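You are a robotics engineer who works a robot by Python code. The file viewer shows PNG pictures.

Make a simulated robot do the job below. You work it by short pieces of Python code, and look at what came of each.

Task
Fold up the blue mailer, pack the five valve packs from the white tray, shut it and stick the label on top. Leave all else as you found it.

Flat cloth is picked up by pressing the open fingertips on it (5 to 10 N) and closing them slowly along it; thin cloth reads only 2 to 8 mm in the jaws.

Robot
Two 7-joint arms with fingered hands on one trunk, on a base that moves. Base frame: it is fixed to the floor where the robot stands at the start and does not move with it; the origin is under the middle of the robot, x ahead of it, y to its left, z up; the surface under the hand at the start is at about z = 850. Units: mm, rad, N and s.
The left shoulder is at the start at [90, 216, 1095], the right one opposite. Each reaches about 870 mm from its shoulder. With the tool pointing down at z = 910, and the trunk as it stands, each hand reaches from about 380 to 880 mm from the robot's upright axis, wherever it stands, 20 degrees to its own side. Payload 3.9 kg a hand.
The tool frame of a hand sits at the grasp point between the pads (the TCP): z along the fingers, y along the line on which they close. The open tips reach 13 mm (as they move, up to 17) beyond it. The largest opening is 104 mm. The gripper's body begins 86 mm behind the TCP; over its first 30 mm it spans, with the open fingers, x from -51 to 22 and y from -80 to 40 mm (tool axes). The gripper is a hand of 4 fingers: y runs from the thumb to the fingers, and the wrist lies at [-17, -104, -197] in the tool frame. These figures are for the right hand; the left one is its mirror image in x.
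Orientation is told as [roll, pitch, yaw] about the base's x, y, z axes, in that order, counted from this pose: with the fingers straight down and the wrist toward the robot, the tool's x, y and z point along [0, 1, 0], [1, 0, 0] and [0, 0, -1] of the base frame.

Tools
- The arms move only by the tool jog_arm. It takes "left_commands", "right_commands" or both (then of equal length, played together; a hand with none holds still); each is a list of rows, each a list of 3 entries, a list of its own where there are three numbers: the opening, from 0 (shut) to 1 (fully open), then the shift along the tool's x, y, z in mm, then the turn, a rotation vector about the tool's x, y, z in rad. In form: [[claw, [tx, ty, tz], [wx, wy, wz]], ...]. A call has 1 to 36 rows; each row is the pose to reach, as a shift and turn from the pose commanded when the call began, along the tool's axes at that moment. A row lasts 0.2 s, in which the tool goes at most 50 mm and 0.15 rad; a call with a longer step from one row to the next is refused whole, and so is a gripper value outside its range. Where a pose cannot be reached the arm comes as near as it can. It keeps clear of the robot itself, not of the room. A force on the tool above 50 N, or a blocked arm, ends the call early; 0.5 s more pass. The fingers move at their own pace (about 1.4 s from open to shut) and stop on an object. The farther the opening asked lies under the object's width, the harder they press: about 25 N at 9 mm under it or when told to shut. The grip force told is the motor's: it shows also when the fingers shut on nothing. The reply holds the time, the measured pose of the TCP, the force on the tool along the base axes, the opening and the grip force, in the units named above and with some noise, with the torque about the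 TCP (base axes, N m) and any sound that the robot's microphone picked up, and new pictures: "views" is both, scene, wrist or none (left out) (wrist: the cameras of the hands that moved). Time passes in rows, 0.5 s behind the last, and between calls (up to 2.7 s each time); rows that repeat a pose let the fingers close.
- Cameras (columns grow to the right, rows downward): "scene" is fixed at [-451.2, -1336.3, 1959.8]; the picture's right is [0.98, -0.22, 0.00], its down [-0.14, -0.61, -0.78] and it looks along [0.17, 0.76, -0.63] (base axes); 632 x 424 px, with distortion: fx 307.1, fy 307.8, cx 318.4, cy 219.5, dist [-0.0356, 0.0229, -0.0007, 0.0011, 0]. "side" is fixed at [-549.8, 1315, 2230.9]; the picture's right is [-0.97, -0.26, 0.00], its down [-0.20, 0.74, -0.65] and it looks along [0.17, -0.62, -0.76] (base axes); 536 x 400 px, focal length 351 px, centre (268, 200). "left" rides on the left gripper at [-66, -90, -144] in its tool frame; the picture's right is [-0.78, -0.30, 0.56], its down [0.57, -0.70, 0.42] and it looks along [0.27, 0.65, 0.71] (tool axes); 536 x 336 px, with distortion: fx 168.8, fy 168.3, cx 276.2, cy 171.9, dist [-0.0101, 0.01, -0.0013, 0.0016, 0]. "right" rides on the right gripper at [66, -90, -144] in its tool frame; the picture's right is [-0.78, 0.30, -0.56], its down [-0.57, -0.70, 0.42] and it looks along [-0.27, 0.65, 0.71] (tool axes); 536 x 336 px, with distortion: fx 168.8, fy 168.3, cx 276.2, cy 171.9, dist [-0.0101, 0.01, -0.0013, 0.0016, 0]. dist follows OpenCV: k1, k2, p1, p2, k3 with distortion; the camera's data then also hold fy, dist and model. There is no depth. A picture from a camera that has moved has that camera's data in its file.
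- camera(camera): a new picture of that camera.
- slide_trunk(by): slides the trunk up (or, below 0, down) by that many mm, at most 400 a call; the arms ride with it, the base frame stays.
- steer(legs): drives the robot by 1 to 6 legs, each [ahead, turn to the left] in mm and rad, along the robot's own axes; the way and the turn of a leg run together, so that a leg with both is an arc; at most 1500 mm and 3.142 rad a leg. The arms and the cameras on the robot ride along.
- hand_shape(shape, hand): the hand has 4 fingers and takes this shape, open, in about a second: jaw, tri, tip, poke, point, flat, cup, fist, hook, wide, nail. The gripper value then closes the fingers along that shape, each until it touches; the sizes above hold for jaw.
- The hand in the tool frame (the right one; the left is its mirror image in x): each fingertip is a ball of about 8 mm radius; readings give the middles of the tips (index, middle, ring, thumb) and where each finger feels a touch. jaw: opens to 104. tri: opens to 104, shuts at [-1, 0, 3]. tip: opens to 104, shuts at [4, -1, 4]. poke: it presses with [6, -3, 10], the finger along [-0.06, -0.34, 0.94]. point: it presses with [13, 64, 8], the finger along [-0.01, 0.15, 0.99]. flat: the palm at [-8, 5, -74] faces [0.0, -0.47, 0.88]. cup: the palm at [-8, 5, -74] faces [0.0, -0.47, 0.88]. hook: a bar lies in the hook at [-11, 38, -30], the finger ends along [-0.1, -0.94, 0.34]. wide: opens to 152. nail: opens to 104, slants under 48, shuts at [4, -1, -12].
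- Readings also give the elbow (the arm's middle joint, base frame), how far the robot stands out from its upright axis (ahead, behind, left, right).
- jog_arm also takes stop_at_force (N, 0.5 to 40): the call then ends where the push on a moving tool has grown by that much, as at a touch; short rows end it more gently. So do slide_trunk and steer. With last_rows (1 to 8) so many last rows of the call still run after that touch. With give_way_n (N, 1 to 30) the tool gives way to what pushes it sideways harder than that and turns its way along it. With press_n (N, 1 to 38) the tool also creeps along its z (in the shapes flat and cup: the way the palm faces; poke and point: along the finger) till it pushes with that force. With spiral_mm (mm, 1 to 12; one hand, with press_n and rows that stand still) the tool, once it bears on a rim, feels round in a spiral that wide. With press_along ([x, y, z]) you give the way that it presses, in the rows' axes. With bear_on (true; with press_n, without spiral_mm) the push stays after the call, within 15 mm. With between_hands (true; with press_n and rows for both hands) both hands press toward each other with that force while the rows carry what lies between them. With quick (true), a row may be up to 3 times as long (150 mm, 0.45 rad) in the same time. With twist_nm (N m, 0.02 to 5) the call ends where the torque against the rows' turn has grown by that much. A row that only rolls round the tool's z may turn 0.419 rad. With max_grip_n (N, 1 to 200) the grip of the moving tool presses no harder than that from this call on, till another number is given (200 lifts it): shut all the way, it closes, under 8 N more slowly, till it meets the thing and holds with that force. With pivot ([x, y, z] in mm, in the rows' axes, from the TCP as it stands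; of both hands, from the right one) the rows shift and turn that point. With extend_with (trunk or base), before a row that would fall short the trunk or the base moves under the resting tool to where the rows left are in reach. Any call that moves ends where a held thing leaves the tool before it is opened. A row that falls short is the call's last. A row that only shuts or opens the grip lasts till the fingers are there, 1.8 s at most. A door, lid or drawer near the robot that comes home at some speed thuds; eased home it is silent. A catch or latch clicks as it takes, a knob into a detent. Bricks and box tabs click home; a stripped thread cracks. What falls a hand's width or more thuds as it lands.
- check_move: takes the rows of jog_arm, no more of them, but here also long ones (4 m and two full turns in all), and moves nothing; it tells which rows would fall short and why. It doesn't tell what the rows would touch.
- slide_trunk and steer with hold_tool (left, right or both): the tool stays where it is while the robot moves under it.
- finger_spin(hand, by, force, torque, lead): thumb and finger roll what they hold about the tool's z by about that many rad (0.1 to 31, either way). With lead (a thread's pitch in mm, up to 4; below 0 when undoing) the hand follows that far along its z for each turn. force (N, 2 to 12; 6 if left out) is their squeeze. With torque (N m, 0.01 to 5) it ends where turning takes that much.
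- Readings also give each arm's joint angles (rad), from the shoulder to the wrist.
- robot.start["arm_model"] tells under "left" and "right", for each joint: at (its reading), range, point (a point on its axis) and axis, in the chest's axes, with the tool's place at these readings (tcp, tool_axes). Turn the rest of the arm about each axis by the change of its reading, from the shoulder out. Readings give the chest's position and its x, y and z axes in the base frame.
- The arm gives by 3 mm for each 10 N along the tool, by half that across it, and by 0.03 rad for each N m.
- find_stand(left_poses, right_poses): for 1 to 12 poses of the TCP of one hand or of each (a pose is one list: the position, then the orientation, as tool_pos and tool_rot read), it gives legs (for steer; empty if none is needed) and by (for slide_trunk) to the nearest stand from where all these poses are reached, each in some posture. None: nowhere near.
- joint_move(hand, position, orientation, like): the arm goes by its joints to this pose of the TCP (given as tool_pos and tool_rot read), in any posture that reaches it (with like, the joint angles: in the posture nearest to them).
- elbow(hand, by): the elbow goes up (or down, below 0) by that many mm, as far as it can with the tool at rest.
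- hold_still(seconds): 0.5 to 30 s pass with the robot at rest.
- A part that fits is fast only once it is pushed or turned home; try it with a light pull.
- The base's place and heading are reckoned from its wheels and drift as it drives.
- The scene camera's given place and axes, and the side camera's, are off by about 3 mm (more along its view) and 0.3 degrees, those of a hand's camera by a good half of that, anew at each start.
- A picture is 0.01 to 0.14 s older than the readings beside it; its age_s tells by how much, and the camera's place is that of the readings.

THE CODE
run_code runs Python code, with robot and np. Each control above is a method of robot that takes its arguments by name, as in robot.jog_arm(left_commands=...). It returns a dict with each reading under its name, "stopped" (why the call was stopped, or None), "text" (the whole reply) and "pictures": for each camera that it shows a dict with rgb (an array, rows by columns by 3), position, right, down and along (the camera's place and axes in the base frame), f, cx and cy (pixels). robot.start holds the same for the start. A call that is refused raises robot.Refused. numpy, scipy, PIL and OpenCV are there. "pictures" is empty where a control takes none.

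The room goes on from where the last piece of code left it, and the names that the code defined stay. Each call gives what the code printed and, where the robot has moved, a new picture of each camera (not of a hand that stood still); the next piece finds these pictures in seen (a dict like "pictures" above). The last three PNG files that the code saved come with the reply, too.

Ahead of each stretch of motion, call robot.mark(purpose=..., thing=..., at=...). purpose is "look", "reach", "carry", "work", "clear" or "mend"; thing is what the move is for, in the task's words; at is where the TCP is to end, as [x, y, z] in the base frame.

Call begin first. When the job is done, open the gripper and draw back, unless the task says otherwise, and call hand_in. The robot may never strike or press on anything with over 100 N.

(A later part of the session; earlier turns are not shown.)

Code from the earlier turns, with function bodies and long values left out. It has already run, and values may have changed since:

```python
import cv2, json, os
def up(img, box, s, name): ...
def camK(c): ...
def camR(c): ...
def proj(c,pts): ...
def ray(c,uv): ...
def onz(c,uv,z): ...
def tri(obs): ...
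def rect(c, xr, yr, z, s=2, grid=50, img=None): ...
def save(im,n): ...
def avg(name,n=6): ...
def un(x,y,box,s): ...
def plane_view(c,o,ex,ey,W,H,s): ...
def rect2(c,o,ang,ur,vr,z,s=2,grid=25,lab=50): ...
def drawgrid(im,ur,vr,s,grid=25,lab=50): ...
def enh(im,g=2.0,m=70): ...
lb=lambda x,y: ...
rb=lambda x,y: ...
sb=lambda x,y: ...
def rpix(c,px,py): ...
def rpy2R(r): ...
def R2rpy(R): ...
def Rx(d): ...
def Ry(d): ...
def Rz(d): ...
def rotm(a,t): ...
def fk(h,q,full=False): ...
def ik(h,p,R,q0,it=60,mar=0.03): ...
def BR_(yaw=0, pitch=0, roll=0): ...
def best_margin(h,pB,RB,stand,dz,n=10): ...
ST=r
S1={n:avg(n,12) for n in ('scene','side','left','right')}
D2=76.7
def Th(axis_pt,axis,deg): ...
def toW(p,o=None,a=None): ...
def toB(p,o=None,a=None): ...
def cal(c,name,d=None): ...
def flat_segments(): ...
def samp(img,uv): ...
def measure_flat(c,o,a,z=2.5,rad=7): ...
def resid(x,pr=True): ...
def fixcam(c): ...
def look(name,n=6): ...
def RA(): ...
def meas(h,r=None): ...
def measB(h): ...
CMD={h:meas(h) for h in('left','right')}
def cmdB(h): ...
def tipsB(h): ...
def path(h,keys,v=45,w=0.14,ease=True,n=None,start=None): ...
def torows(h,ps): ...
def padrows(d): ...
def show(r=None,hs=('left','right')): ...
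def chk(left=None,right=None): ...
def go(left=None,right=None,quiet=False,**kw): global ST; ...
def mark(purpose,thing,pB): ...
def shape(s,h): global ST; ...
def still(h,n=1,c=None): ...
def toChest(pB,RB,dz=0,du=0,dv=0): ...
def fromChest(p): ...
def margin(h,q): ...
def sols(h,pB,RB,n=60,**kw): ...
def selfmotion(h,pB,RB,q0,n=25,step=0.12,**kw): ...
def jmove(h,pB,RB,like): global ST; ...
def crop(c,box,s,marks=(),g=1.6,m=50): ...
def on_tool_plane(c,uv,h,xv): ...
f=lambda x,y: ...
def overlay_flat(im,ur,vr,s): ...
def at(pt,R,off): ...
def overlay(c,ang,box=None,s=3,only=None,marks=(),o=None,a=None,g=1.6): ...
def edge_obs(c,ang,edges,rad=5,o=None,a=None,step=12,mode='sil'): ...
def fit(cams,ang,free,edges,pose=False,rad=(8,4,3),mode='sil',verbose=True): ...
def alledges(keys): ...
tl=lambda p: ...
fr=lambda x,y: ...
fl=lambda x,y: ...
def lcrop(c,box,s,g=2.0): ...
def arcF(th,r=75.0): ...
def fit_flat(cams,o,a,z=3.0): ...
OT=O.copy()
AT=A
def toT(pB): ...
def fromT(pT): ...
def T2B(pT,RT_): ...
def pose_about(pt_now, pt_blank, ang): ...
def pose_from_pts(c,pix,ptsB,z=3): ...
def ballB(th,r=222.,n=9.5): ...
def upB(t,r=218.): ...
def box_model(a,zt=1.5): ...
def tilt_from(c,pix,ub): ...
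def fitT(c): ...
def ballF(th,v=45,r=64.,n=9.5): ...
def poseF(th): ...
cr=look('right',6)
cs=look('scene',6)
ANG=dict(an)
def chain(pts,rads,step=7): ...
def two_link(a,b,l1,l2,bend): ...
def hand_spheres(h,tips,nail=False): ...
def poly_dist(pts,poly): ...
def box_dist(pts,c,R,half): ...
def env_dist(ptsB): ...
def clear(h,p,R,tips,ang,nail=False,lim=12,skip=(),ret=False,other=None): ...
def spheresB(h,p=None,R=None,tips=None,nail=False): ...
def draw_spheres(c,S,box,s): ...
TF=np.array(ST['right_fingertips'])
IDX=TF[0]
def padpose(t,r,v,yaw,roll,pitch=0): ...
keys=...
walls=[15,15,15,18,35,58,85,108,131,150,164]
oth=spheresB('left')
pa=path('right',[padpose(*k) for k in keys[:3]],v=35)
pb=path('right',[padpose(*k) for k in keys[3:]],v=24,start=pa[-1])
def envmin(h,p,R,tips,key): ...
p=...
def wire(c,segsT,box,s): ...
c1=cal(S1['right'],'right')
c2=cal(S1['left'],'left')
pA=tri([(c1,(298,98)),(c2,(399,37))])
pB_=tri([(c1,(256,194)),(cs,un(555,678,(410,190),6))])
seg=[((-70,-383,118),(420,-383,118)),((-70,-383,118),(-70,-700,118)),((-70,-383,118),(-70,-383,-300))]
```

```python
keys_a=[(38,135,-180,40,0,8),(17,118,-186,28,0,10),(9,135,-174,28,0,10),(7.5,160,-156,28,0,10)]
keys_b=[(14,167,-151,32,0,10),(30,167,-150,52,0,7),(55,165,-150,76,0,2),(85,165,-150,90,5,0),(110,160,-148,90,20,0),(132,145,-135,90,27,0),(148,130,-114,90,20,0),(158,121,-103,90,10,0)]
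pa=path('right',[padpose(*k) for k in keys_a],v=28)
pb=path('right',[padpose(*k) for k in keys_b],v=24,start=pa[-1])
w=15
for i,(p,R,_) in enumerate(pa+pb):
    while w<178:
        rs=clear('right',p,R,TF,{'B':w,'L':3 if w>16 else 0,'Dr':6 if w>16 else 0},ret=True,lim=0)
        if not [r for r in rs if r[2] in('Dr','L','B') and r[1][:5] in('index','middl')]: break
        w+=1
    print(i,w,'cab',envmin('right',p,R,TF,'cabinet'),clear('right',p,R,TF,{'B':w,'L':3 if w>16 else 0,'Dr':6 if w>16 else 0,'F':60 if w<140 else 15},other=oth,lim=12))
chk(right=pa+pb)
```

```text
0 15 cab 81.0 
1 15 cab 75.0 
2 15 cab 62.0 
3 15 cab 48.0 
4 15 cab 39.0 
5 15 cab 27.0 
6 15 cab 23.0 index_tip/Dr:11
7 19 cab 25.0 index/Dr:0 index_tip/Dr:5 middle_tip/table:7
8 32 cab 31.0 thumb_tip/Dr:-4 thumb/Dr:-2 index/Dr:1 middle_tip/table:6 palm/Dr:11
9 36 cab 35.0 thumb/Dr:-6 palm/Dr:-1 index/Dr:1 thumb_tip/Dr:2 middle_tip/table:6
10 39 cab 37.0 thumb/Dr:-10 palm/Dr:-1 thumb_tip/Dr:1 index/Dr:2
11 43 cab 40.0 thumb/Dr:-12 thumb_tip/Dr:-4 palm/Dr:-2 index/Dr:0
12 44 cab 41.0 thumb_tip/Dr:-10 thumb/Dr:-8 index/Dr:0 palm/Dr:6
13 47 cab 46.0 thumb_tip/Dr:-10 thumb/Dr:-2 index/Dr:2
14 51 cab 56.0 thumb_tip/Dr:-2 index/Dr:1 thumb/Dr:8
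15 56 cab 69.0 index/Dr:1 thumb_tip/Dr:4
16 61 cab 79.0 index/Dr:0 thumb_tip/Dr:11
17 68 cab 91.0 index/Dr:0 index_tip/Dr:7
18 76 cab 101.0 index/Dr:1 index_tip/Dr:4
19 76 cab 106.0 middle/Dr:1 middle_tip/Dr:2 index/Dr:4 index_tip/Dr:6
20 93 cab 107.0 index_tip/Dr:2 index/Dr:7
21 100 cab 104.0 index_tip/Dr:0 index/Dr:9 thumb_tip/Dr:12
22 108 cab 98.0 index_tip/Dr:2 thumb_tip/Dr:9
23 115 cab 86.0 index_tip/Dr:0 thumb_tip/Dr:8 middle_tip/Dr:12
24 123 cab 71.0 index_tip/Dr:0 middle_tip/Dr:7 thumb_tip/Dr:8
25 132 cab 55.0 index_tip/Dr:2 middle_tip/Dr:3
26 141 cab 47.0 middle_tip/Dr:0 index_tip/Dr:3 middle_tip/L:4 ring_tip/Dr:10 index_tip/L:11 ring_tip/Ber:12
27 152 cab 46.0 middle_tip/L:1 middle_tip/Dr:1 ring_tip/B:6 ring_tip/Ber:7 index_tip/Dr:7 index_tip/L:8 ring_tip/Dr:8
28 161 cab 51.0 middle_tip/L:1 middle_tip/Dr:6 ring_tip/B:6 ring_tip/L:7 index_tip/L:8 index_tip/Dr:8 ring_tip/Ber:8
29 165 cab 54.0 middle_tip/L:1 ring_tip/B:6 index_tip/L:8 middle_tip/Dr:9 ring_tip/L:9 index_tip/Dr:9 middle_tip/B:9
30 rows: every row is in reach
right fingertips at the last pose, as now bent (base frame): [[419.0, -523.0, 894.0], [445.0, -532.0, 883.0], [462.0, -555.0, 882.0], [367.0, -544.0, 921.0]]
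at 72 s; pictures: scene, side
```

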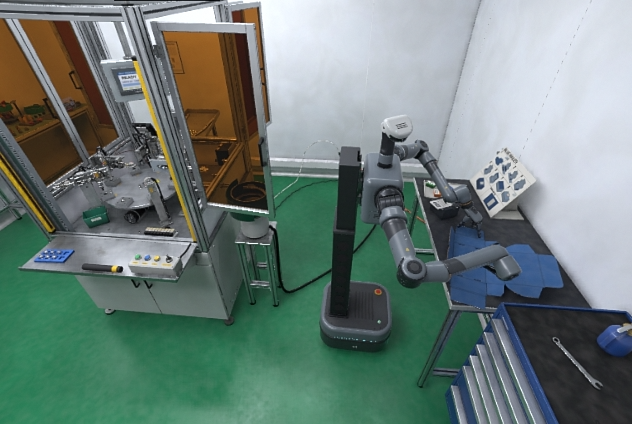

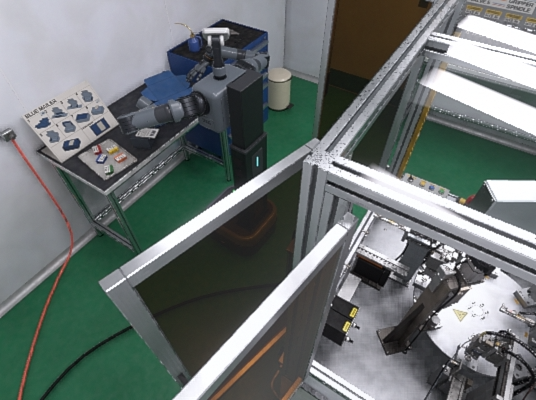

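```python
def sim_lid(ps,w=15):
    for i,(p,R,_) in enumerate(ps):
        while w<178:
            rs=clear('right',p,R,TF,{'B':w,'L':3 if w>16 else 0,'Dr':6 if w>16 else 0},ret=True,lim=0)
            if not [r for r in rs if r[2] in('Dr','L','B') and r[1][:5] in('index','middl')]: break
            w+=1
        print(i,w,'cab',envmin('right',p,R,TF,'cabinet'),clear('right',p,R,TF,{'B':w,'L':3 if w>16 else 0,'Dr':6 if w>16 else 0,'F':60 if w<140 else 15},other=oth,lim=12))
keys_a=[(38,135,-180,42,0,8),(17,122,-190,31,0,10),(9,140,-181,32,0,10),(7.5,168,-165,37,0,10)]
keys_b=[(13,174,-160,48,0,10),(22,174,-157,64,0,8),(38,170,-154,80,0,4),(60,166,-151,88,0,0),(85,165,-150,90,5,0),(110,160,-148,90,20,0),(132,145,-135,90,27,0),(148,130,-114,90,20,0),(158,121,-103,90,10,0)]
pa=path('right',[padpose(*k) for k in keys_a],v=28)
pb=path('right',[padpose(*k) for k in keys_b],v=24,start=pa[-1])
sim_lid((pa+pb)[:22]); print(len(pa),len(pb)); chk(right=pa+pb)
```

```text
0 15 cab 81.0 
1 15 cab 73.0 
2 15 cab 56.0 
3 15 cab 42.0 
4 15 cab 28.0 
5 15 cab 17.0 
6 15 cab 13.0 index_tip/Dr:1 index/Dr:1 middle_tip/table:8
7 24 cab 12.0 thumb_tip/Dr:-5 index/Dr:1 middle_tip/table:7 thumb/Dr:11
8 25 cab 12.0 thumb_tip/Dr:-6 thumb/Dr:0 index/Dr:2 middle_tip/table:7
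9 26 cab 12.0 thumb_tip/Dr:-8 index/Dr:0 thumb/Dr:0 palm/cabinet:12
10 29 cab 13.0 thumb_tip/Dr:-9 index/Dr:0 thumb/Dr:1
11 32 cab 16.0 thumb_tip/Dr:-8 index/Dr:2 thumb/Dr:7
12 36 cab 24.0 thumb_tip/Dr:-6 index/Dr:2
13 41 cab 37.0 index/Dr:0 thumb_tip/Dr:2
14 47 cab 49.0 index/Dr:1 thumb_tip/Dr:8
15 55 cab 66.0 index/Dr:2
16 63 cab 79.0 index/Dr:2 index_tip/Dr:9
17 70 cab 90.0 index/Dr:2 index_tip/Dr:6
18 76 cab 100.0 index/Dr:0 index_tip/Dr:2
19 76 cab 106.0 index/Dr:0 index_tip/Dr:3 middle/Dr:4 middle_tip/Dr:6
20 92 cab 107.0 index_tip/Dr:2 index/Dr:7
21 99 cab 104.0 index_tip/Dr:1 index/Dr:9
9 21
30 rows: every row is in reach
right fingertips at the last pose, as now bent (base frame): [[419.0, -523.0, 894.0], [445.0, -532.0, 883.0], [462.0, -555.0, 882.0], [367.0, -544.0, 921.0]]
at 72 s; pictures: scene, side
```

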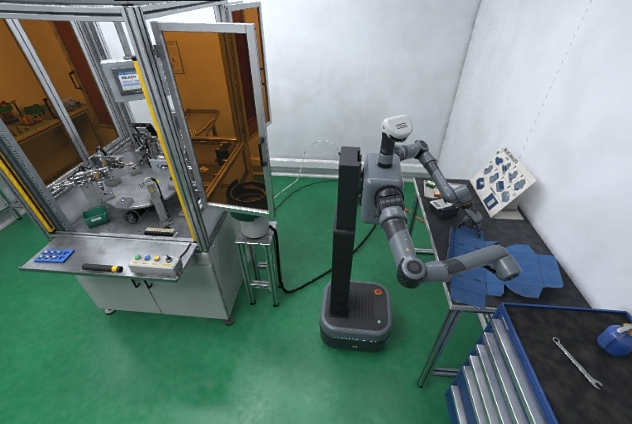

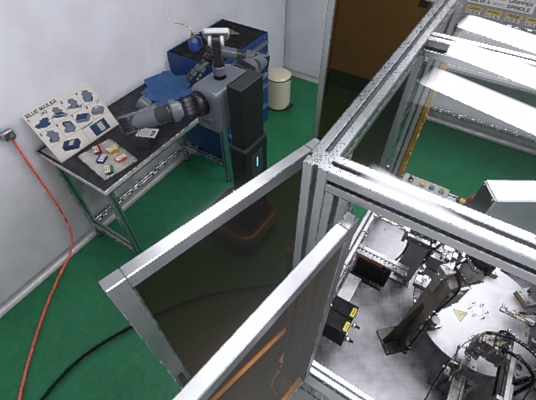

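```python
TN=np.array([[10,29.5,-11.7],[-11.6,-3.9,-46.3],[-30.3,-7.9,-53.7],[1.6,-33,-13.7]]); IDN=TN[0]
def hk(th,r,n,v,yaw,roll,pitch,c=0.45):
    R=Ry(roll)@BR_(yaw,pitch); t=np.radians(th)
    return (at((D2+r*np.cos(t)+n*np.sin(t),v,1.5+r*np.sin(t)-n*np.cos(t)),R,IDN),R,c)
keys_a=[(15,215,-55,-152,18,0,6),(15,226,-10,-149,2,0,10),(15,223,13,-148,0,0,10),(15,200,12.5,-148,0,0,10)]
keys_b=[(22,197,9.5,-148,0,0,10),(40,194,9.5,-148,12,0,14),(60,190,9.5,-148,40,8,12),(85,180,9.5,-147,75,12,8),(110,163,9.5,-142,90,10,8),(132,135,9.5,-128,90,5,8),(150,105,10,-106,90,0,8),(165,86,11,-98,90,0,8)]
pa=path('right',[hk(*k) for k in keys_a],v=32)
pb=path('right',[hk(*k) for k in keys_b],v=26,start=pa[-1])
w=15
for i,(p,R,_) in enumerate(pa+pb):
    an=lambda w:{'B':w,'L':3 if w>16 else 0,'Dr':4 if w>16 else 0,'F':60 if w<140 else 15}
    while w<178 and i>=len(pa):
        rs=clear('right',p,R,TN,an(w),nail=True,ret=True,lim=0)
        if not [r for r in rs if r[2] in('Dr','L','B') and r[1][:5] in('index',)]: break
        w+=1
    print(i,w,'cab',envmin('right',p,R,TN,'cabinet'),clear('right',p,R,TN,an(w),nail=True,other=oth,lim=12))
print(len(pa),len(pb)); chk(right=pa+pb)
```

```text
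0 15 cab 64.0 
1 15 cab 66.0 
2 15 cab 69.0 
3 15 cab 71.0 
4 15 cab 68.0 
5 15 cab 65.0 
6 15 cab 64.0 
7 15 cab 61.0 
8 15 cab 58.0 
9 15 cab 52.0 index_tip/Dr:12
10 15 cab 51.0 middle/Dr:3 middle_tip/Dr:3 thumb_tip/Dr:3 index_tip/Dr:8 ring/Dr:12
11 15 cab 56.0 middle/Dr:-2 index_tip/Dr:3 middle_tip/Dr:6 thumb_tip/Dr:6 ring/Dr:7 index/Dr:8
12 17 cab 57.0 middle/Dr:-7 middle_tip/Dr:2 ring/Dr:4 index_tip/Dr:6 thumb_tip/Dr:6 index/Dr:11
13 23 cab 66.0 middle/Dr:-3 index_tip/Dr:2 ring/Dr:6 middle_tip/Dr:7 index/Dr:8
14 30 cab 73.0 middle/Dr:-2 index_tip/Dr:0 index/Dr:8 ring/Dr:8 middle_tip/Dr:8
15 38 cab 79.0 middle/Dr:-1 index_tip/Dr:3 middle_tip/Dr:5 ring/Dr:10 index/Dr:11
16 44 cab 87.0 middle/Dr:0 index_tip/Dr:2 middle_tip/Dr:3
17 49 cab 95.0 index_tip/Dr:0 middle/Dr:3 middle_tip/Dr:5 index/Dr:11
18 55 cab 104.0 index_tip/Dr:3 middle/Dr:5 middle_tip/Dr:6
19 60 cab 112.0 index_tip/Dr:3 middle/Dr:6 middle_tip/Dr:6
20 65 cab 117.0 index_tip/Dr:3 middle/Dr:8 middle_tip/Dr:8 index/Dr:10 index/L:12
21 70 cab 120.0 index_tip/Dr:2 index/Dr:8 index/L:11 middle/Dr:11 middle_tip/Dr:11
22 76 cab 121.0 index_tip/Dr:3 index/Dr:8 index/L:12
23 82 cab 122.0 index_tip/Dr:2 index/Dr:5 index/L:9
24 91 cab 125.0 index_tip/Dr:2 index/Dr:4 index/L:9
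25 100 cab 127.0 index_tip/Dr:2 index/Dr:2 index/L:8 index_tip/L:10
26 109 cab 126.0 index/Dr:0 index_tip/Dr:0 index/L:5 index_tip/L:7
27 118 cab 125.0 index_tip/Dr:0 index/Dr:1 index/L:3 index_tip/L:4
28 128 cab 126.0 index_tip/Dr:2 index/Dr:3 index/L:3 index_tip/L:4
29 136 cab 130.0 index_tip/Dr:1 index_tip/L:2 index/L:2 index/Dr:4
30 146 cab 140.0 index_tip/L:1 index_tip/Dr:2 index/L:4
31 157 cab 138.0 index_tip/L:0 index/L:3 index_tip/Dr:4 index_tip/B:11
32 164 cab 132.0 index_tip/L:0 index/L:4 index_tip/B:5 index_tip/Dr:7 index/B:7
12 21
33 rows: every row is in reach
right fingertips at the last pose, as now bent (base frame): [[480.0, -478.0, 885.0], [507.0, -489.0, 877.0], [524.0, -511.0, 883.0], [427.0, -493.0, 912.0]]
at 72 s; pictures: scene, side
```

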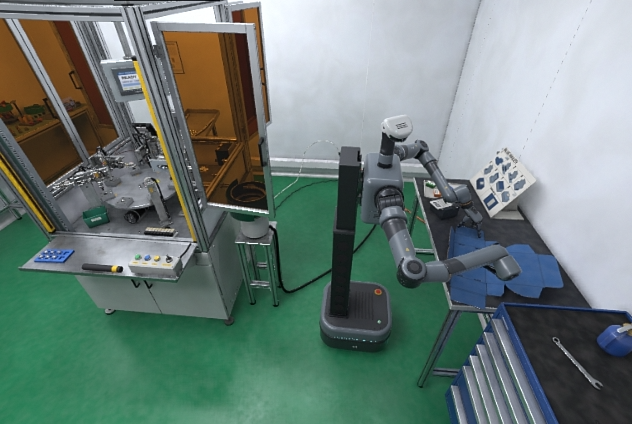

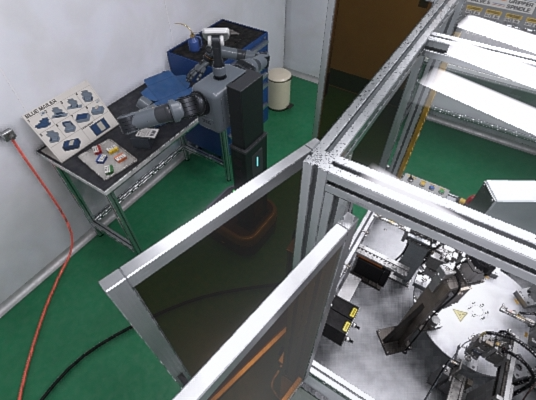

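```python
def hk(th,r,n,v,yaw,roll,pitch,side=0,c=0.45):
    R=Rx(-side)@Ry(roll)@BR_(yaw,pitch); t=np.radians(th)
    return (at((D2+r*np.cos(t)+n*np.sin(t),v,1.5+r*np.sin(t)-n*np.cos(t)),R,IDN),R,c)
keys_a=[(15,215,-55,-156,18,0,6,10),(15,224,-10,-155,2,0,10,18),(15,221,13,-154,0,0,10,18),(15,198,12.5,-153,0,0,10,18)]
keys_b=[(22,195,9.5,-153,0,0,10,17),(40,192,9.5,-152,14,0,14,10),(60,188,9.5,-150,42,8,12,2),(85,180,9.5,-147,75,12,8),(110,163,9.5,-142,90,10,8),(132,135,9.5,-128,90,5,8),(150,105,10,-106,90,0,8),(163,86,11,-98,90,0,8)]
pa=path('right',[hk(*k) for k in keys_a],v=32)
pb=path('right',[hk(*k) for k in keys_b],v=26,start=pa[-1])
w=15; bad=False
for i,(p,R,_) in enumerate(pa+pb[:10]):
    while w<178 and i>=len(pa):
        rs=clear('right',p,R,TN,an(w),nail=True,ret=True,lim=0)
        if not [r for r in rs if r[2] in('Dr','L','B') and r[1][:5] in('index',)]: break
        w+=1
    print(i,w,clear('right',p,R,TN,an(w),nail=True,other=oth,lim=10))
print(len(pa),len(pb)); chk(right=pa+pb)
```

```text
0 15 
1 15 
2 15 
3 15 
4 15 
5 15 
6 15 
7 15 
8 15 
9 15 
10 15 thumb_tip/Dr:5 middle/Dr:7 index_tip/Dr:8 middle_tip/Dr:8
11 15 middle/Dr:2 index_tip/Dr:3 thumb_tip/Dr:8 index/Dr:8
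12 17 middle/Dr:-2 index_tip/Dr:6 middle_tip/Dr:7 thumb_tip/Dr:8 ring/Dr:9 index/Dr:10
13 23 middle/Dr:1 index_tip/Dr:2 index/Dr:7
14 30 index_tip/Dr:0 middle/Dr:2 index/Dr:7
15 38 middle/Dr:1 index_tip/Dr:2 middle_tip/Dr:8
16 43 index_tip/Dr:0 middle/Dr:2 middle_tip/Dr:8 index/Dr:10
17 49 index_tip/Dr:3 middle/Dr:3 middle_tip/Dr:5
18 54 index_tip/Dr:3 middle/Dr:5 middle_tip/Dr:6
19 58 index_tip/Dr:0 middle/Dr:5 middle_tip/Dr:6 index/Dr:9
20 64 index_tip/Dr:3 middle/Dr:7 middle_tip/Dr:8 index/Dr:9
21 69 index_tip/Dr:1 index/Dr:7 index/L:10 middle/Dr:10
12 21
33 rows: every row is in reach
right fingertips at the last pose, as now bent (base frame): [[481.0, -479.0, 888.0], [508.0, -490.0, 880.0], [525.0, -512.0, 885.0], [428.0, -494.0, 915.0]]
at 72 s; pictures: scene, side
```

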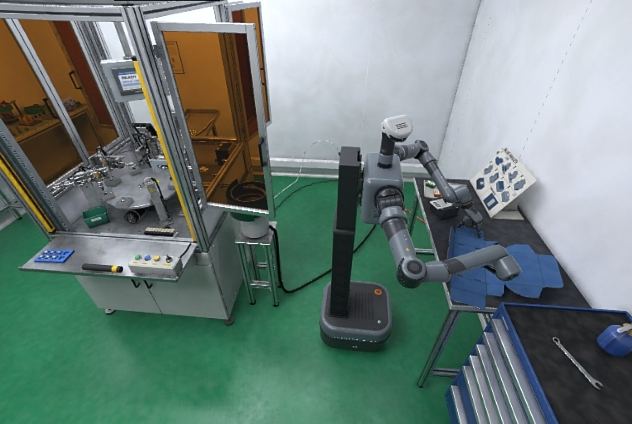

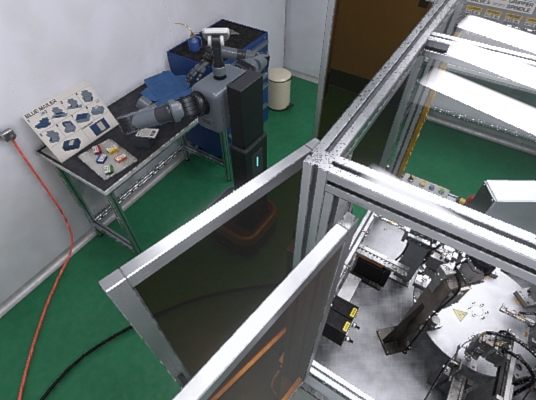

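```python
mark('reach','blue mailer',pa[-1][0])
shape('nail','right'); CMD['right']=meas('right')
pa=path('right',[hk(*k) for k in keys_a],v=32)
go(right=pa); print(ST['right_fingertips'])
cr=look('right',6); cs=look('scene',6)
save(overlay(cr,ANG,(150,60,420,336),4,marks=tipsB('right')),'a.png')
```

```text
right pos [ 239.62 -166.8    35.6 ] rpy [-18.68   9.34  -3.22] cmd [ 240.11 -164.49   37.68] F [ 0.14 -0.03  0.  ] T [0.04, 0.0, 0.0] open 46.9 grip 0.1
   tips [[271.4, -154.6, 37.8], [243.5, -162.7, 82.7], [242.2, -177.5, 96.9], [210.6, -159.9, 52.4]] q [0.902, 0.75, -0.866, 1.161, 0.599, -1.353, 0.744] elbow [-135.59 -284.98  248.5 ]
  > left_still pressing with: 20
  > left_touch: [[-13.1, 56.8, 9.9], -, -, [0.1, -61.7, 6.8]]
  > right joints allow a turn about the tool's z of: [0.873, -1.047]
[[10.9, 30.3, -11.3], [-11.0, -4.1, -46.0], [-29.5, -6.8, -54.4], [1.2, -31.7, -12.9]]
at 76 s; pictures: scene, right, side, a.png
```

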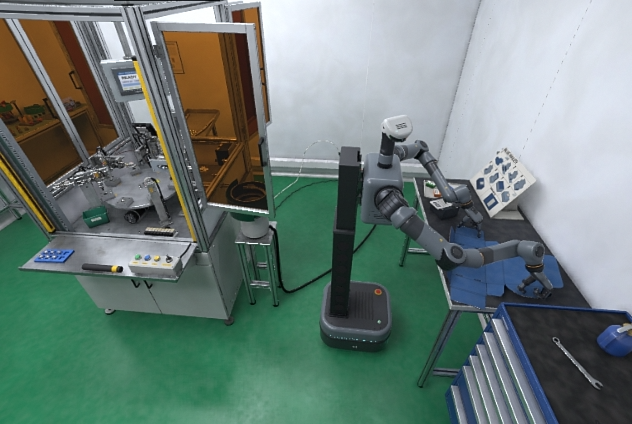

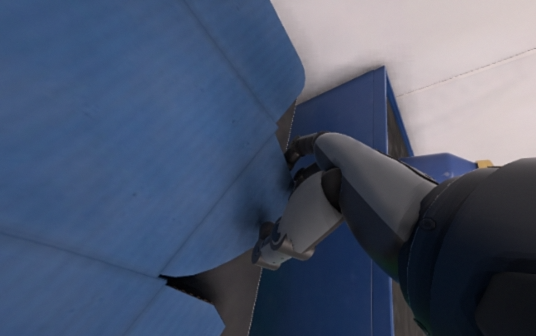

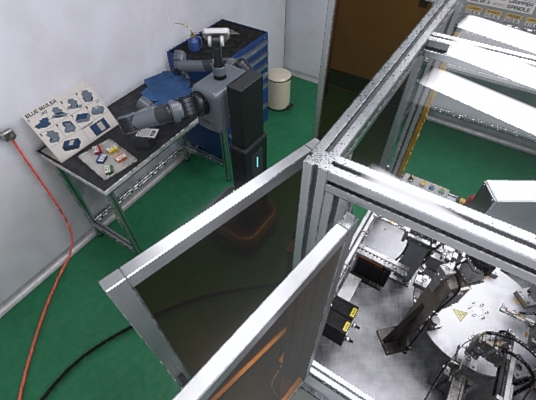

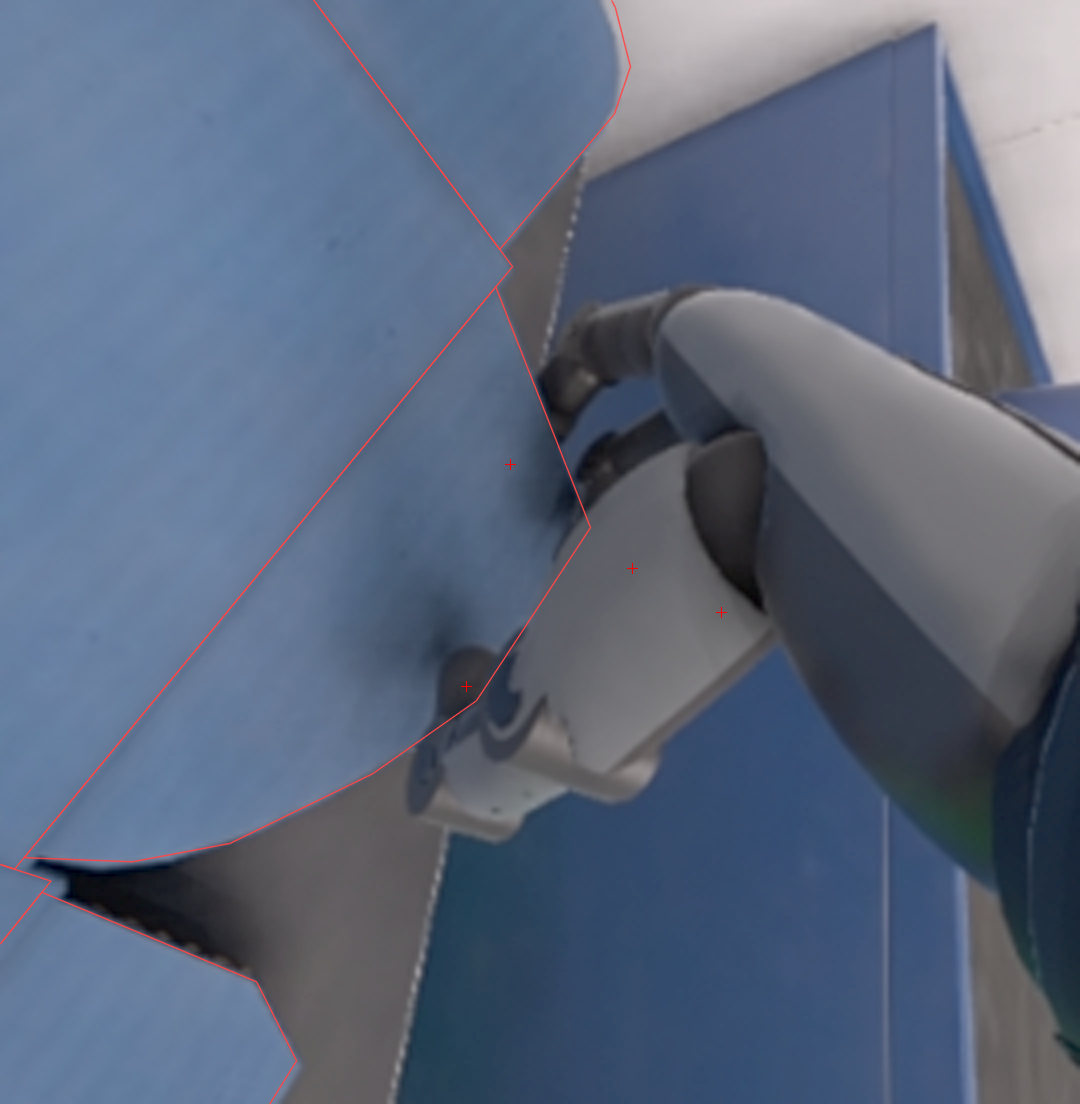

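```python
pb=path('right',[hk(*k) for k in keys_b[:6]],v=26)
mark('work','blue mailer',pb[-1][0])
go(right=pb); show(hs=('left',))
cr=look('right',6); cs=look('scene',6); cl=look('left',6)
an,o_,a_=fit([cl,cr,cs],{'F':60,'B':130,'L':3},['B','L'],alledges(['T','Dl','Bel','L']),rad=(8,4,2))
save(overlay(cl,an,None,2),'a.png'); save(overlay(cr,an,None,2,marks=tipsB('right')),'b.png'); save(overlay(cs,an,(400,180,580,330),6),'c.png')
```

```text
right pos [   2.07 -158.65   97.1 ] rpy [ 5.04  8.19 90.63] cmd [   2.74 -158.84   99.86] F [ 0.92 -0.46  1.  ] T [0.04, 0.01, 0.0] open 47.5 grip 0.2
   tips [[-8.1, -127.0, 104.9], [17.0, -156.1, 142.1], [36.2, -157.6, 149.1], [2.3, -188.2, 114.4]] q [0.307, 1.148, -0.209, 2.005, 1.637, -1.489, -0.658] elbow [-245.89 -430.85  250.  ]
  > left_still pressing with: 20
  > left_touch: [[-14.3, 56.7, 10.0], -, -, [-0.1, -61.4, 7.0]]
  > right_touch: [[15.1, 33.3, -6.3], -, -, -]
  > right joints allow a turn about the tool's z of: [3.142, -2.618]
left pos [ -4.26 239.88  11.6 ] rpy [ -0.17  -1.26 -19.09] cmd [ -4.1  240.36  10.2 ] F [ 0.71  1.09 20.8 ] T [-0.01, 0.32, -0.15] open 97.1 grip 0.0
   tips [[42.9, 210.8, 9.1], [-5.4, 251.9, 56.9], [-2.9, 271.6, 65.0], [-60.7, 259.1, 9.0]] q [1.04, 1.115, -1.471, 1.953, 0.724, -0.634, 0.864] elbow [-372.43  484.17  314.9 ]
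  > left_still pressing with: 20
  > left_touch: [[-14.3, 56.7, 10.0], -, -, [-0.1, -61.4, 7.0]]
  > right_touch: [[15.1, 33.3, -6.3], -, -, -]
  > right joints allow a turn about the tool's z of: [3.142, -2.618]
{'B': 130.3, 'L': 4.2} n [13, 26, 20] med 0.44
at 82 s; pictures: scene, right, side, a.png, b.png, c.png
```

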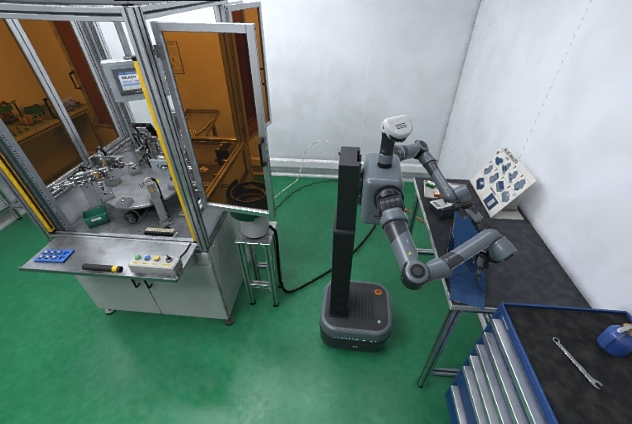

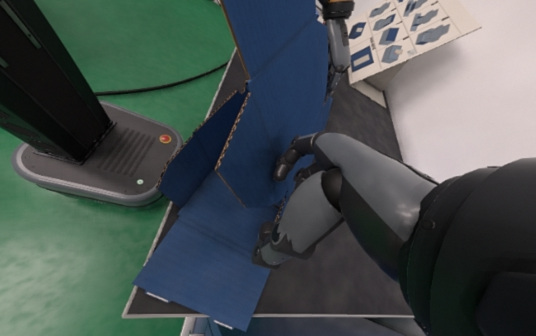

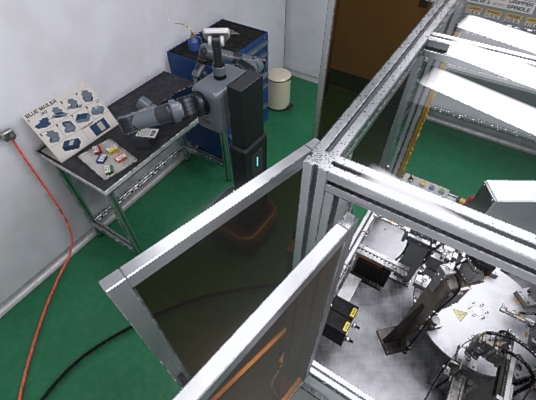

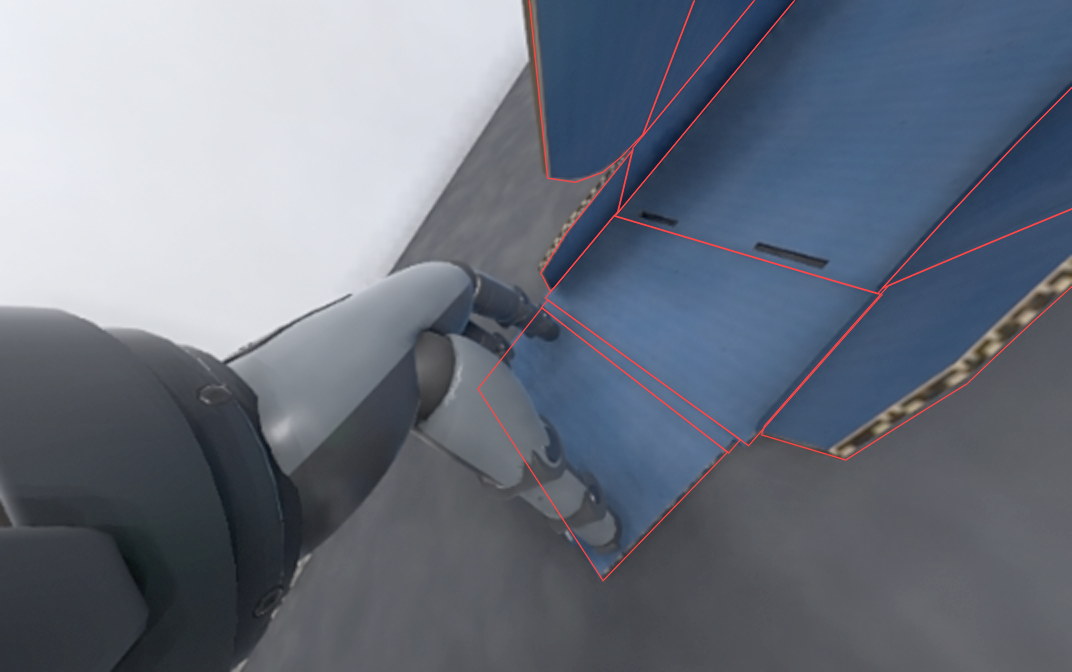

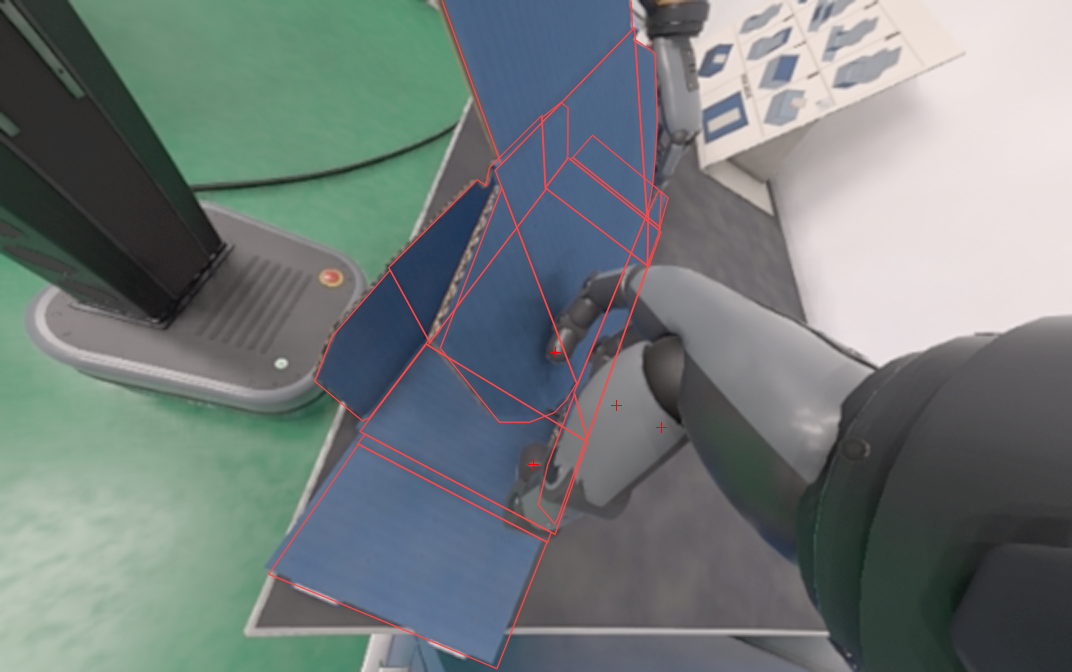

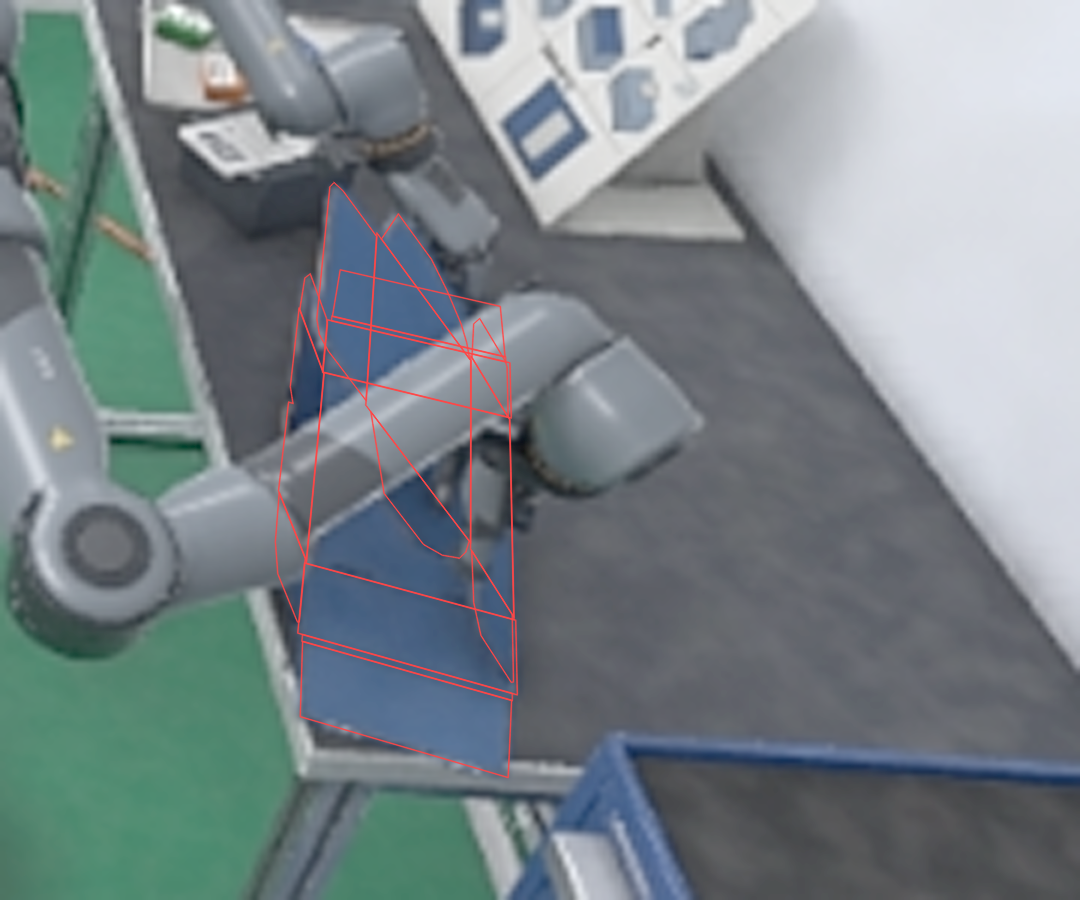

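```python
R=BR_(90,8)
pc=path('right',[hk(150,105,10,-106,90,0,8),hk(163,86,11,-96,90,0,8),(at((-3,-93,19),R,IDN),R,0.45)],v=16)
mark('work','blue mailer',pc[-1][0])
go(right=pc+[pc[-1]]*2)
cr=look('right',6); cs=look('scene',6); cl=look('left',6)
an={'F':5,'B':175,'L':0}
save(overlay(cl,an,None,2),'a.png'); save(overlay(cr,an,None,2,marks=tipsB('right')),'b.png')
```

```text
right pos [  11.28 -120.3    45.8 ] rpy [-0.4   4.01 90.8 ] cmd [  11.28 -120.3    45.8 ] F [ 0.02 -5.33 17.8 ] T [0.55, 0.28, 0.1] open 45.9 grip 0.0
   tips [[0.3, -87.5, 55.9], [22.0, -121.0, 92.0], [40.4, -122.9, 100.7], [10.8, -149.0, 60.7]] q [0.271, 1.051, -0.307, 2.002, 1.485, -1.316, -0.724] elbow [-252.07 -417.26  221.4 ]
  > left_touch: [[-13.6, 47.4, 12.7], -, -, [-5.3, -57.7, 10.4]]
  > right_touch: [[13.9, 28.9, -4.9], -, -, -]
  > right joints allow a turn about the tool's z of: [2.269, -2.793]
  > stopped in row 9 (right hand): the force on the tool passed its limit at 52 N (the readings are from after the stop); the commanded pose is now the measured one
at 84 s; hardest force stop 52 N; pictures: scene, right, left, side, a.png, b.png
```

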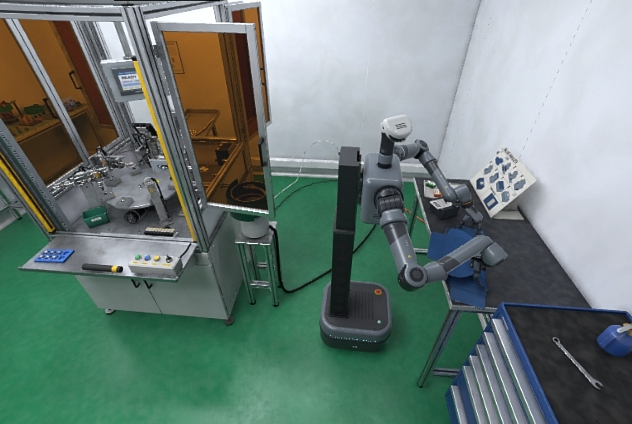

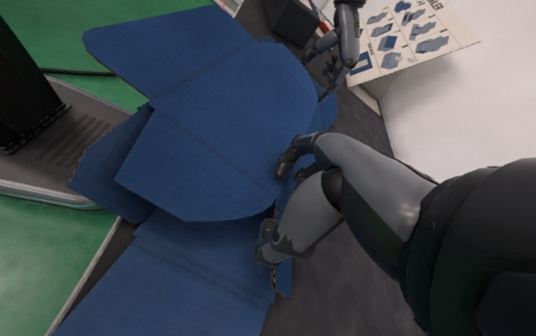

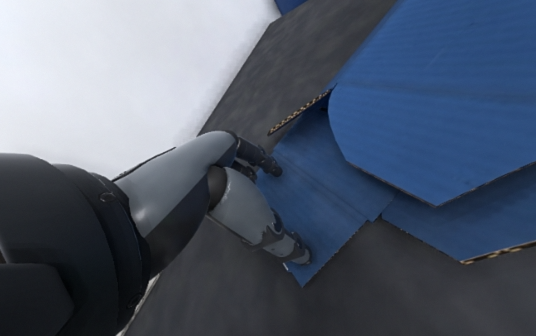

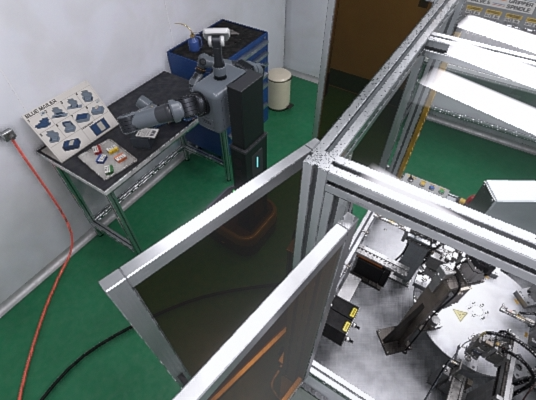

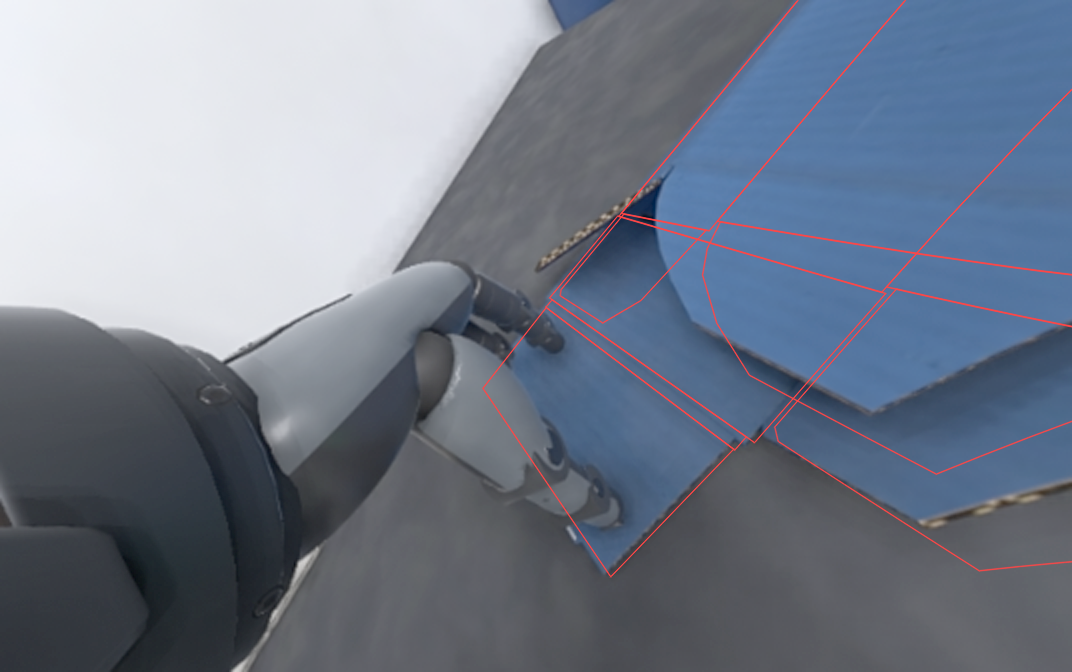

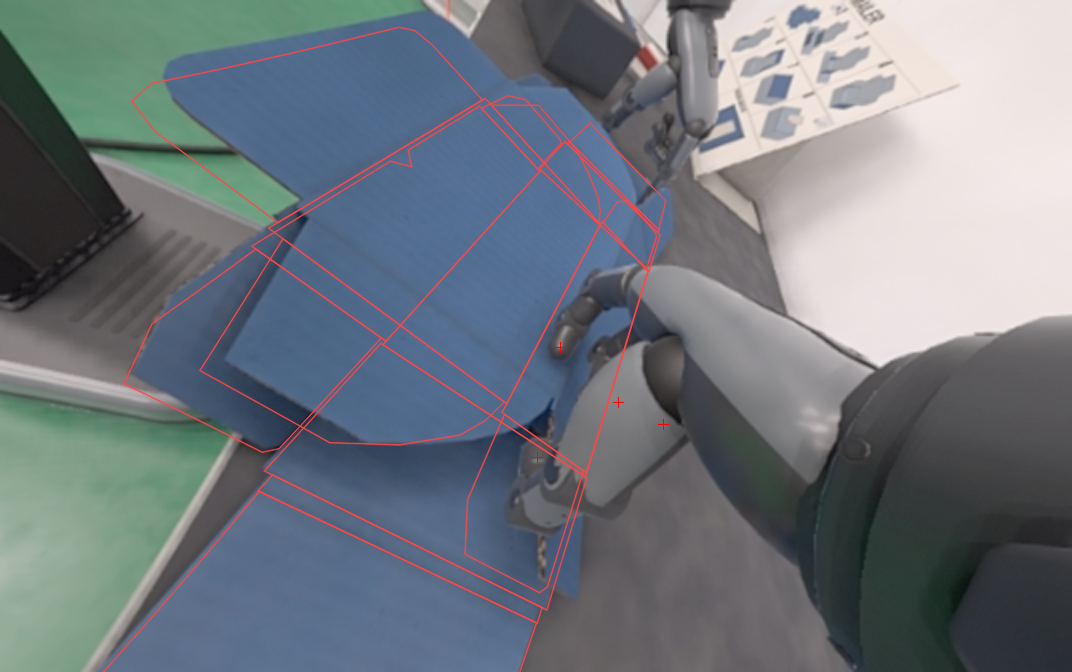

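```python
show()
an={'F':30,'B':135,'L':42,'T':0}
an,_,_=fit([cl,cr,cs],an,['B','L','F','T'],alledges(['T','Dl','Dr','Bel','Ber','Fer','Fel']),rad=(8,4,2),mode='any')
save(overlay(cl,an,(200,0,536,336),3),'a.png'); save(overlay(cr,an,(0,0,400,336),3,marks=tipsB('right')),'b.png'); save(overlay(cs,an,(400,180,580,330),6),'c.png')
```

```text
left pos [ -2.92 239.71  14.3 ] rpy [ -0.11  -1.38 -19.38] cmd [ -4.1  240.36  10.2 ] F [1.65 0.77 8.7 ] T [0.01, 0.27, -0.02] open 90.4 grip 0.1
   tips [[37.0, 213.8, 8.8], [-4.1, 251.8, 59.6], [-1.5, 271.4, 67.7], [-54.0, 253.1, 10.3]] q [1.049, 1.122, -1.47, 1.955, 0.742, -0.632, 0.85] elbow [-374.75  481.    320.8 ]
right pos [  11.28 -120.3    45.8 ] rpy [-0.4   4.01 90.8 ] cmd [  11.28 -120.3    45.8 ] F [ 0.02 -5.33 17.8 ] T [0.55, 0.28, 0.1] open 45.9 grip 0.0
   tips [[0.3, -87.5, 55.9], [22.0, -121.0, 92.0], [40.4, -122.9, 100.7], [10.8, -149.0, 60.7]] q [0.271, 1.051, -0.307, 2.002, 1.485, -1.316, -0.724] elbow [-252.07 -417.26  221.4 ]
  > left_touch: [[-13.6, 47.4, 12.7], -, -, [-5.3, -57.7, 10.4]]
  > right_touch: [[13.9, 28.9, -4.9], -, -, -]
  > right joints allow a turn about the tool's z of: [2.269, -2.793]
  > stopped in row 9 (right hand): the force on the tool passed its limit at 52 N (the readings are from after the stop); the commanded pose is now the measured one
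{'B': 143.6, 'L': 34.8, 'F': 38.9, 'T': 2.1} n [43, 137, 163] med 0.68
at 84 s; pictures: a.png, b.png, c.png
```

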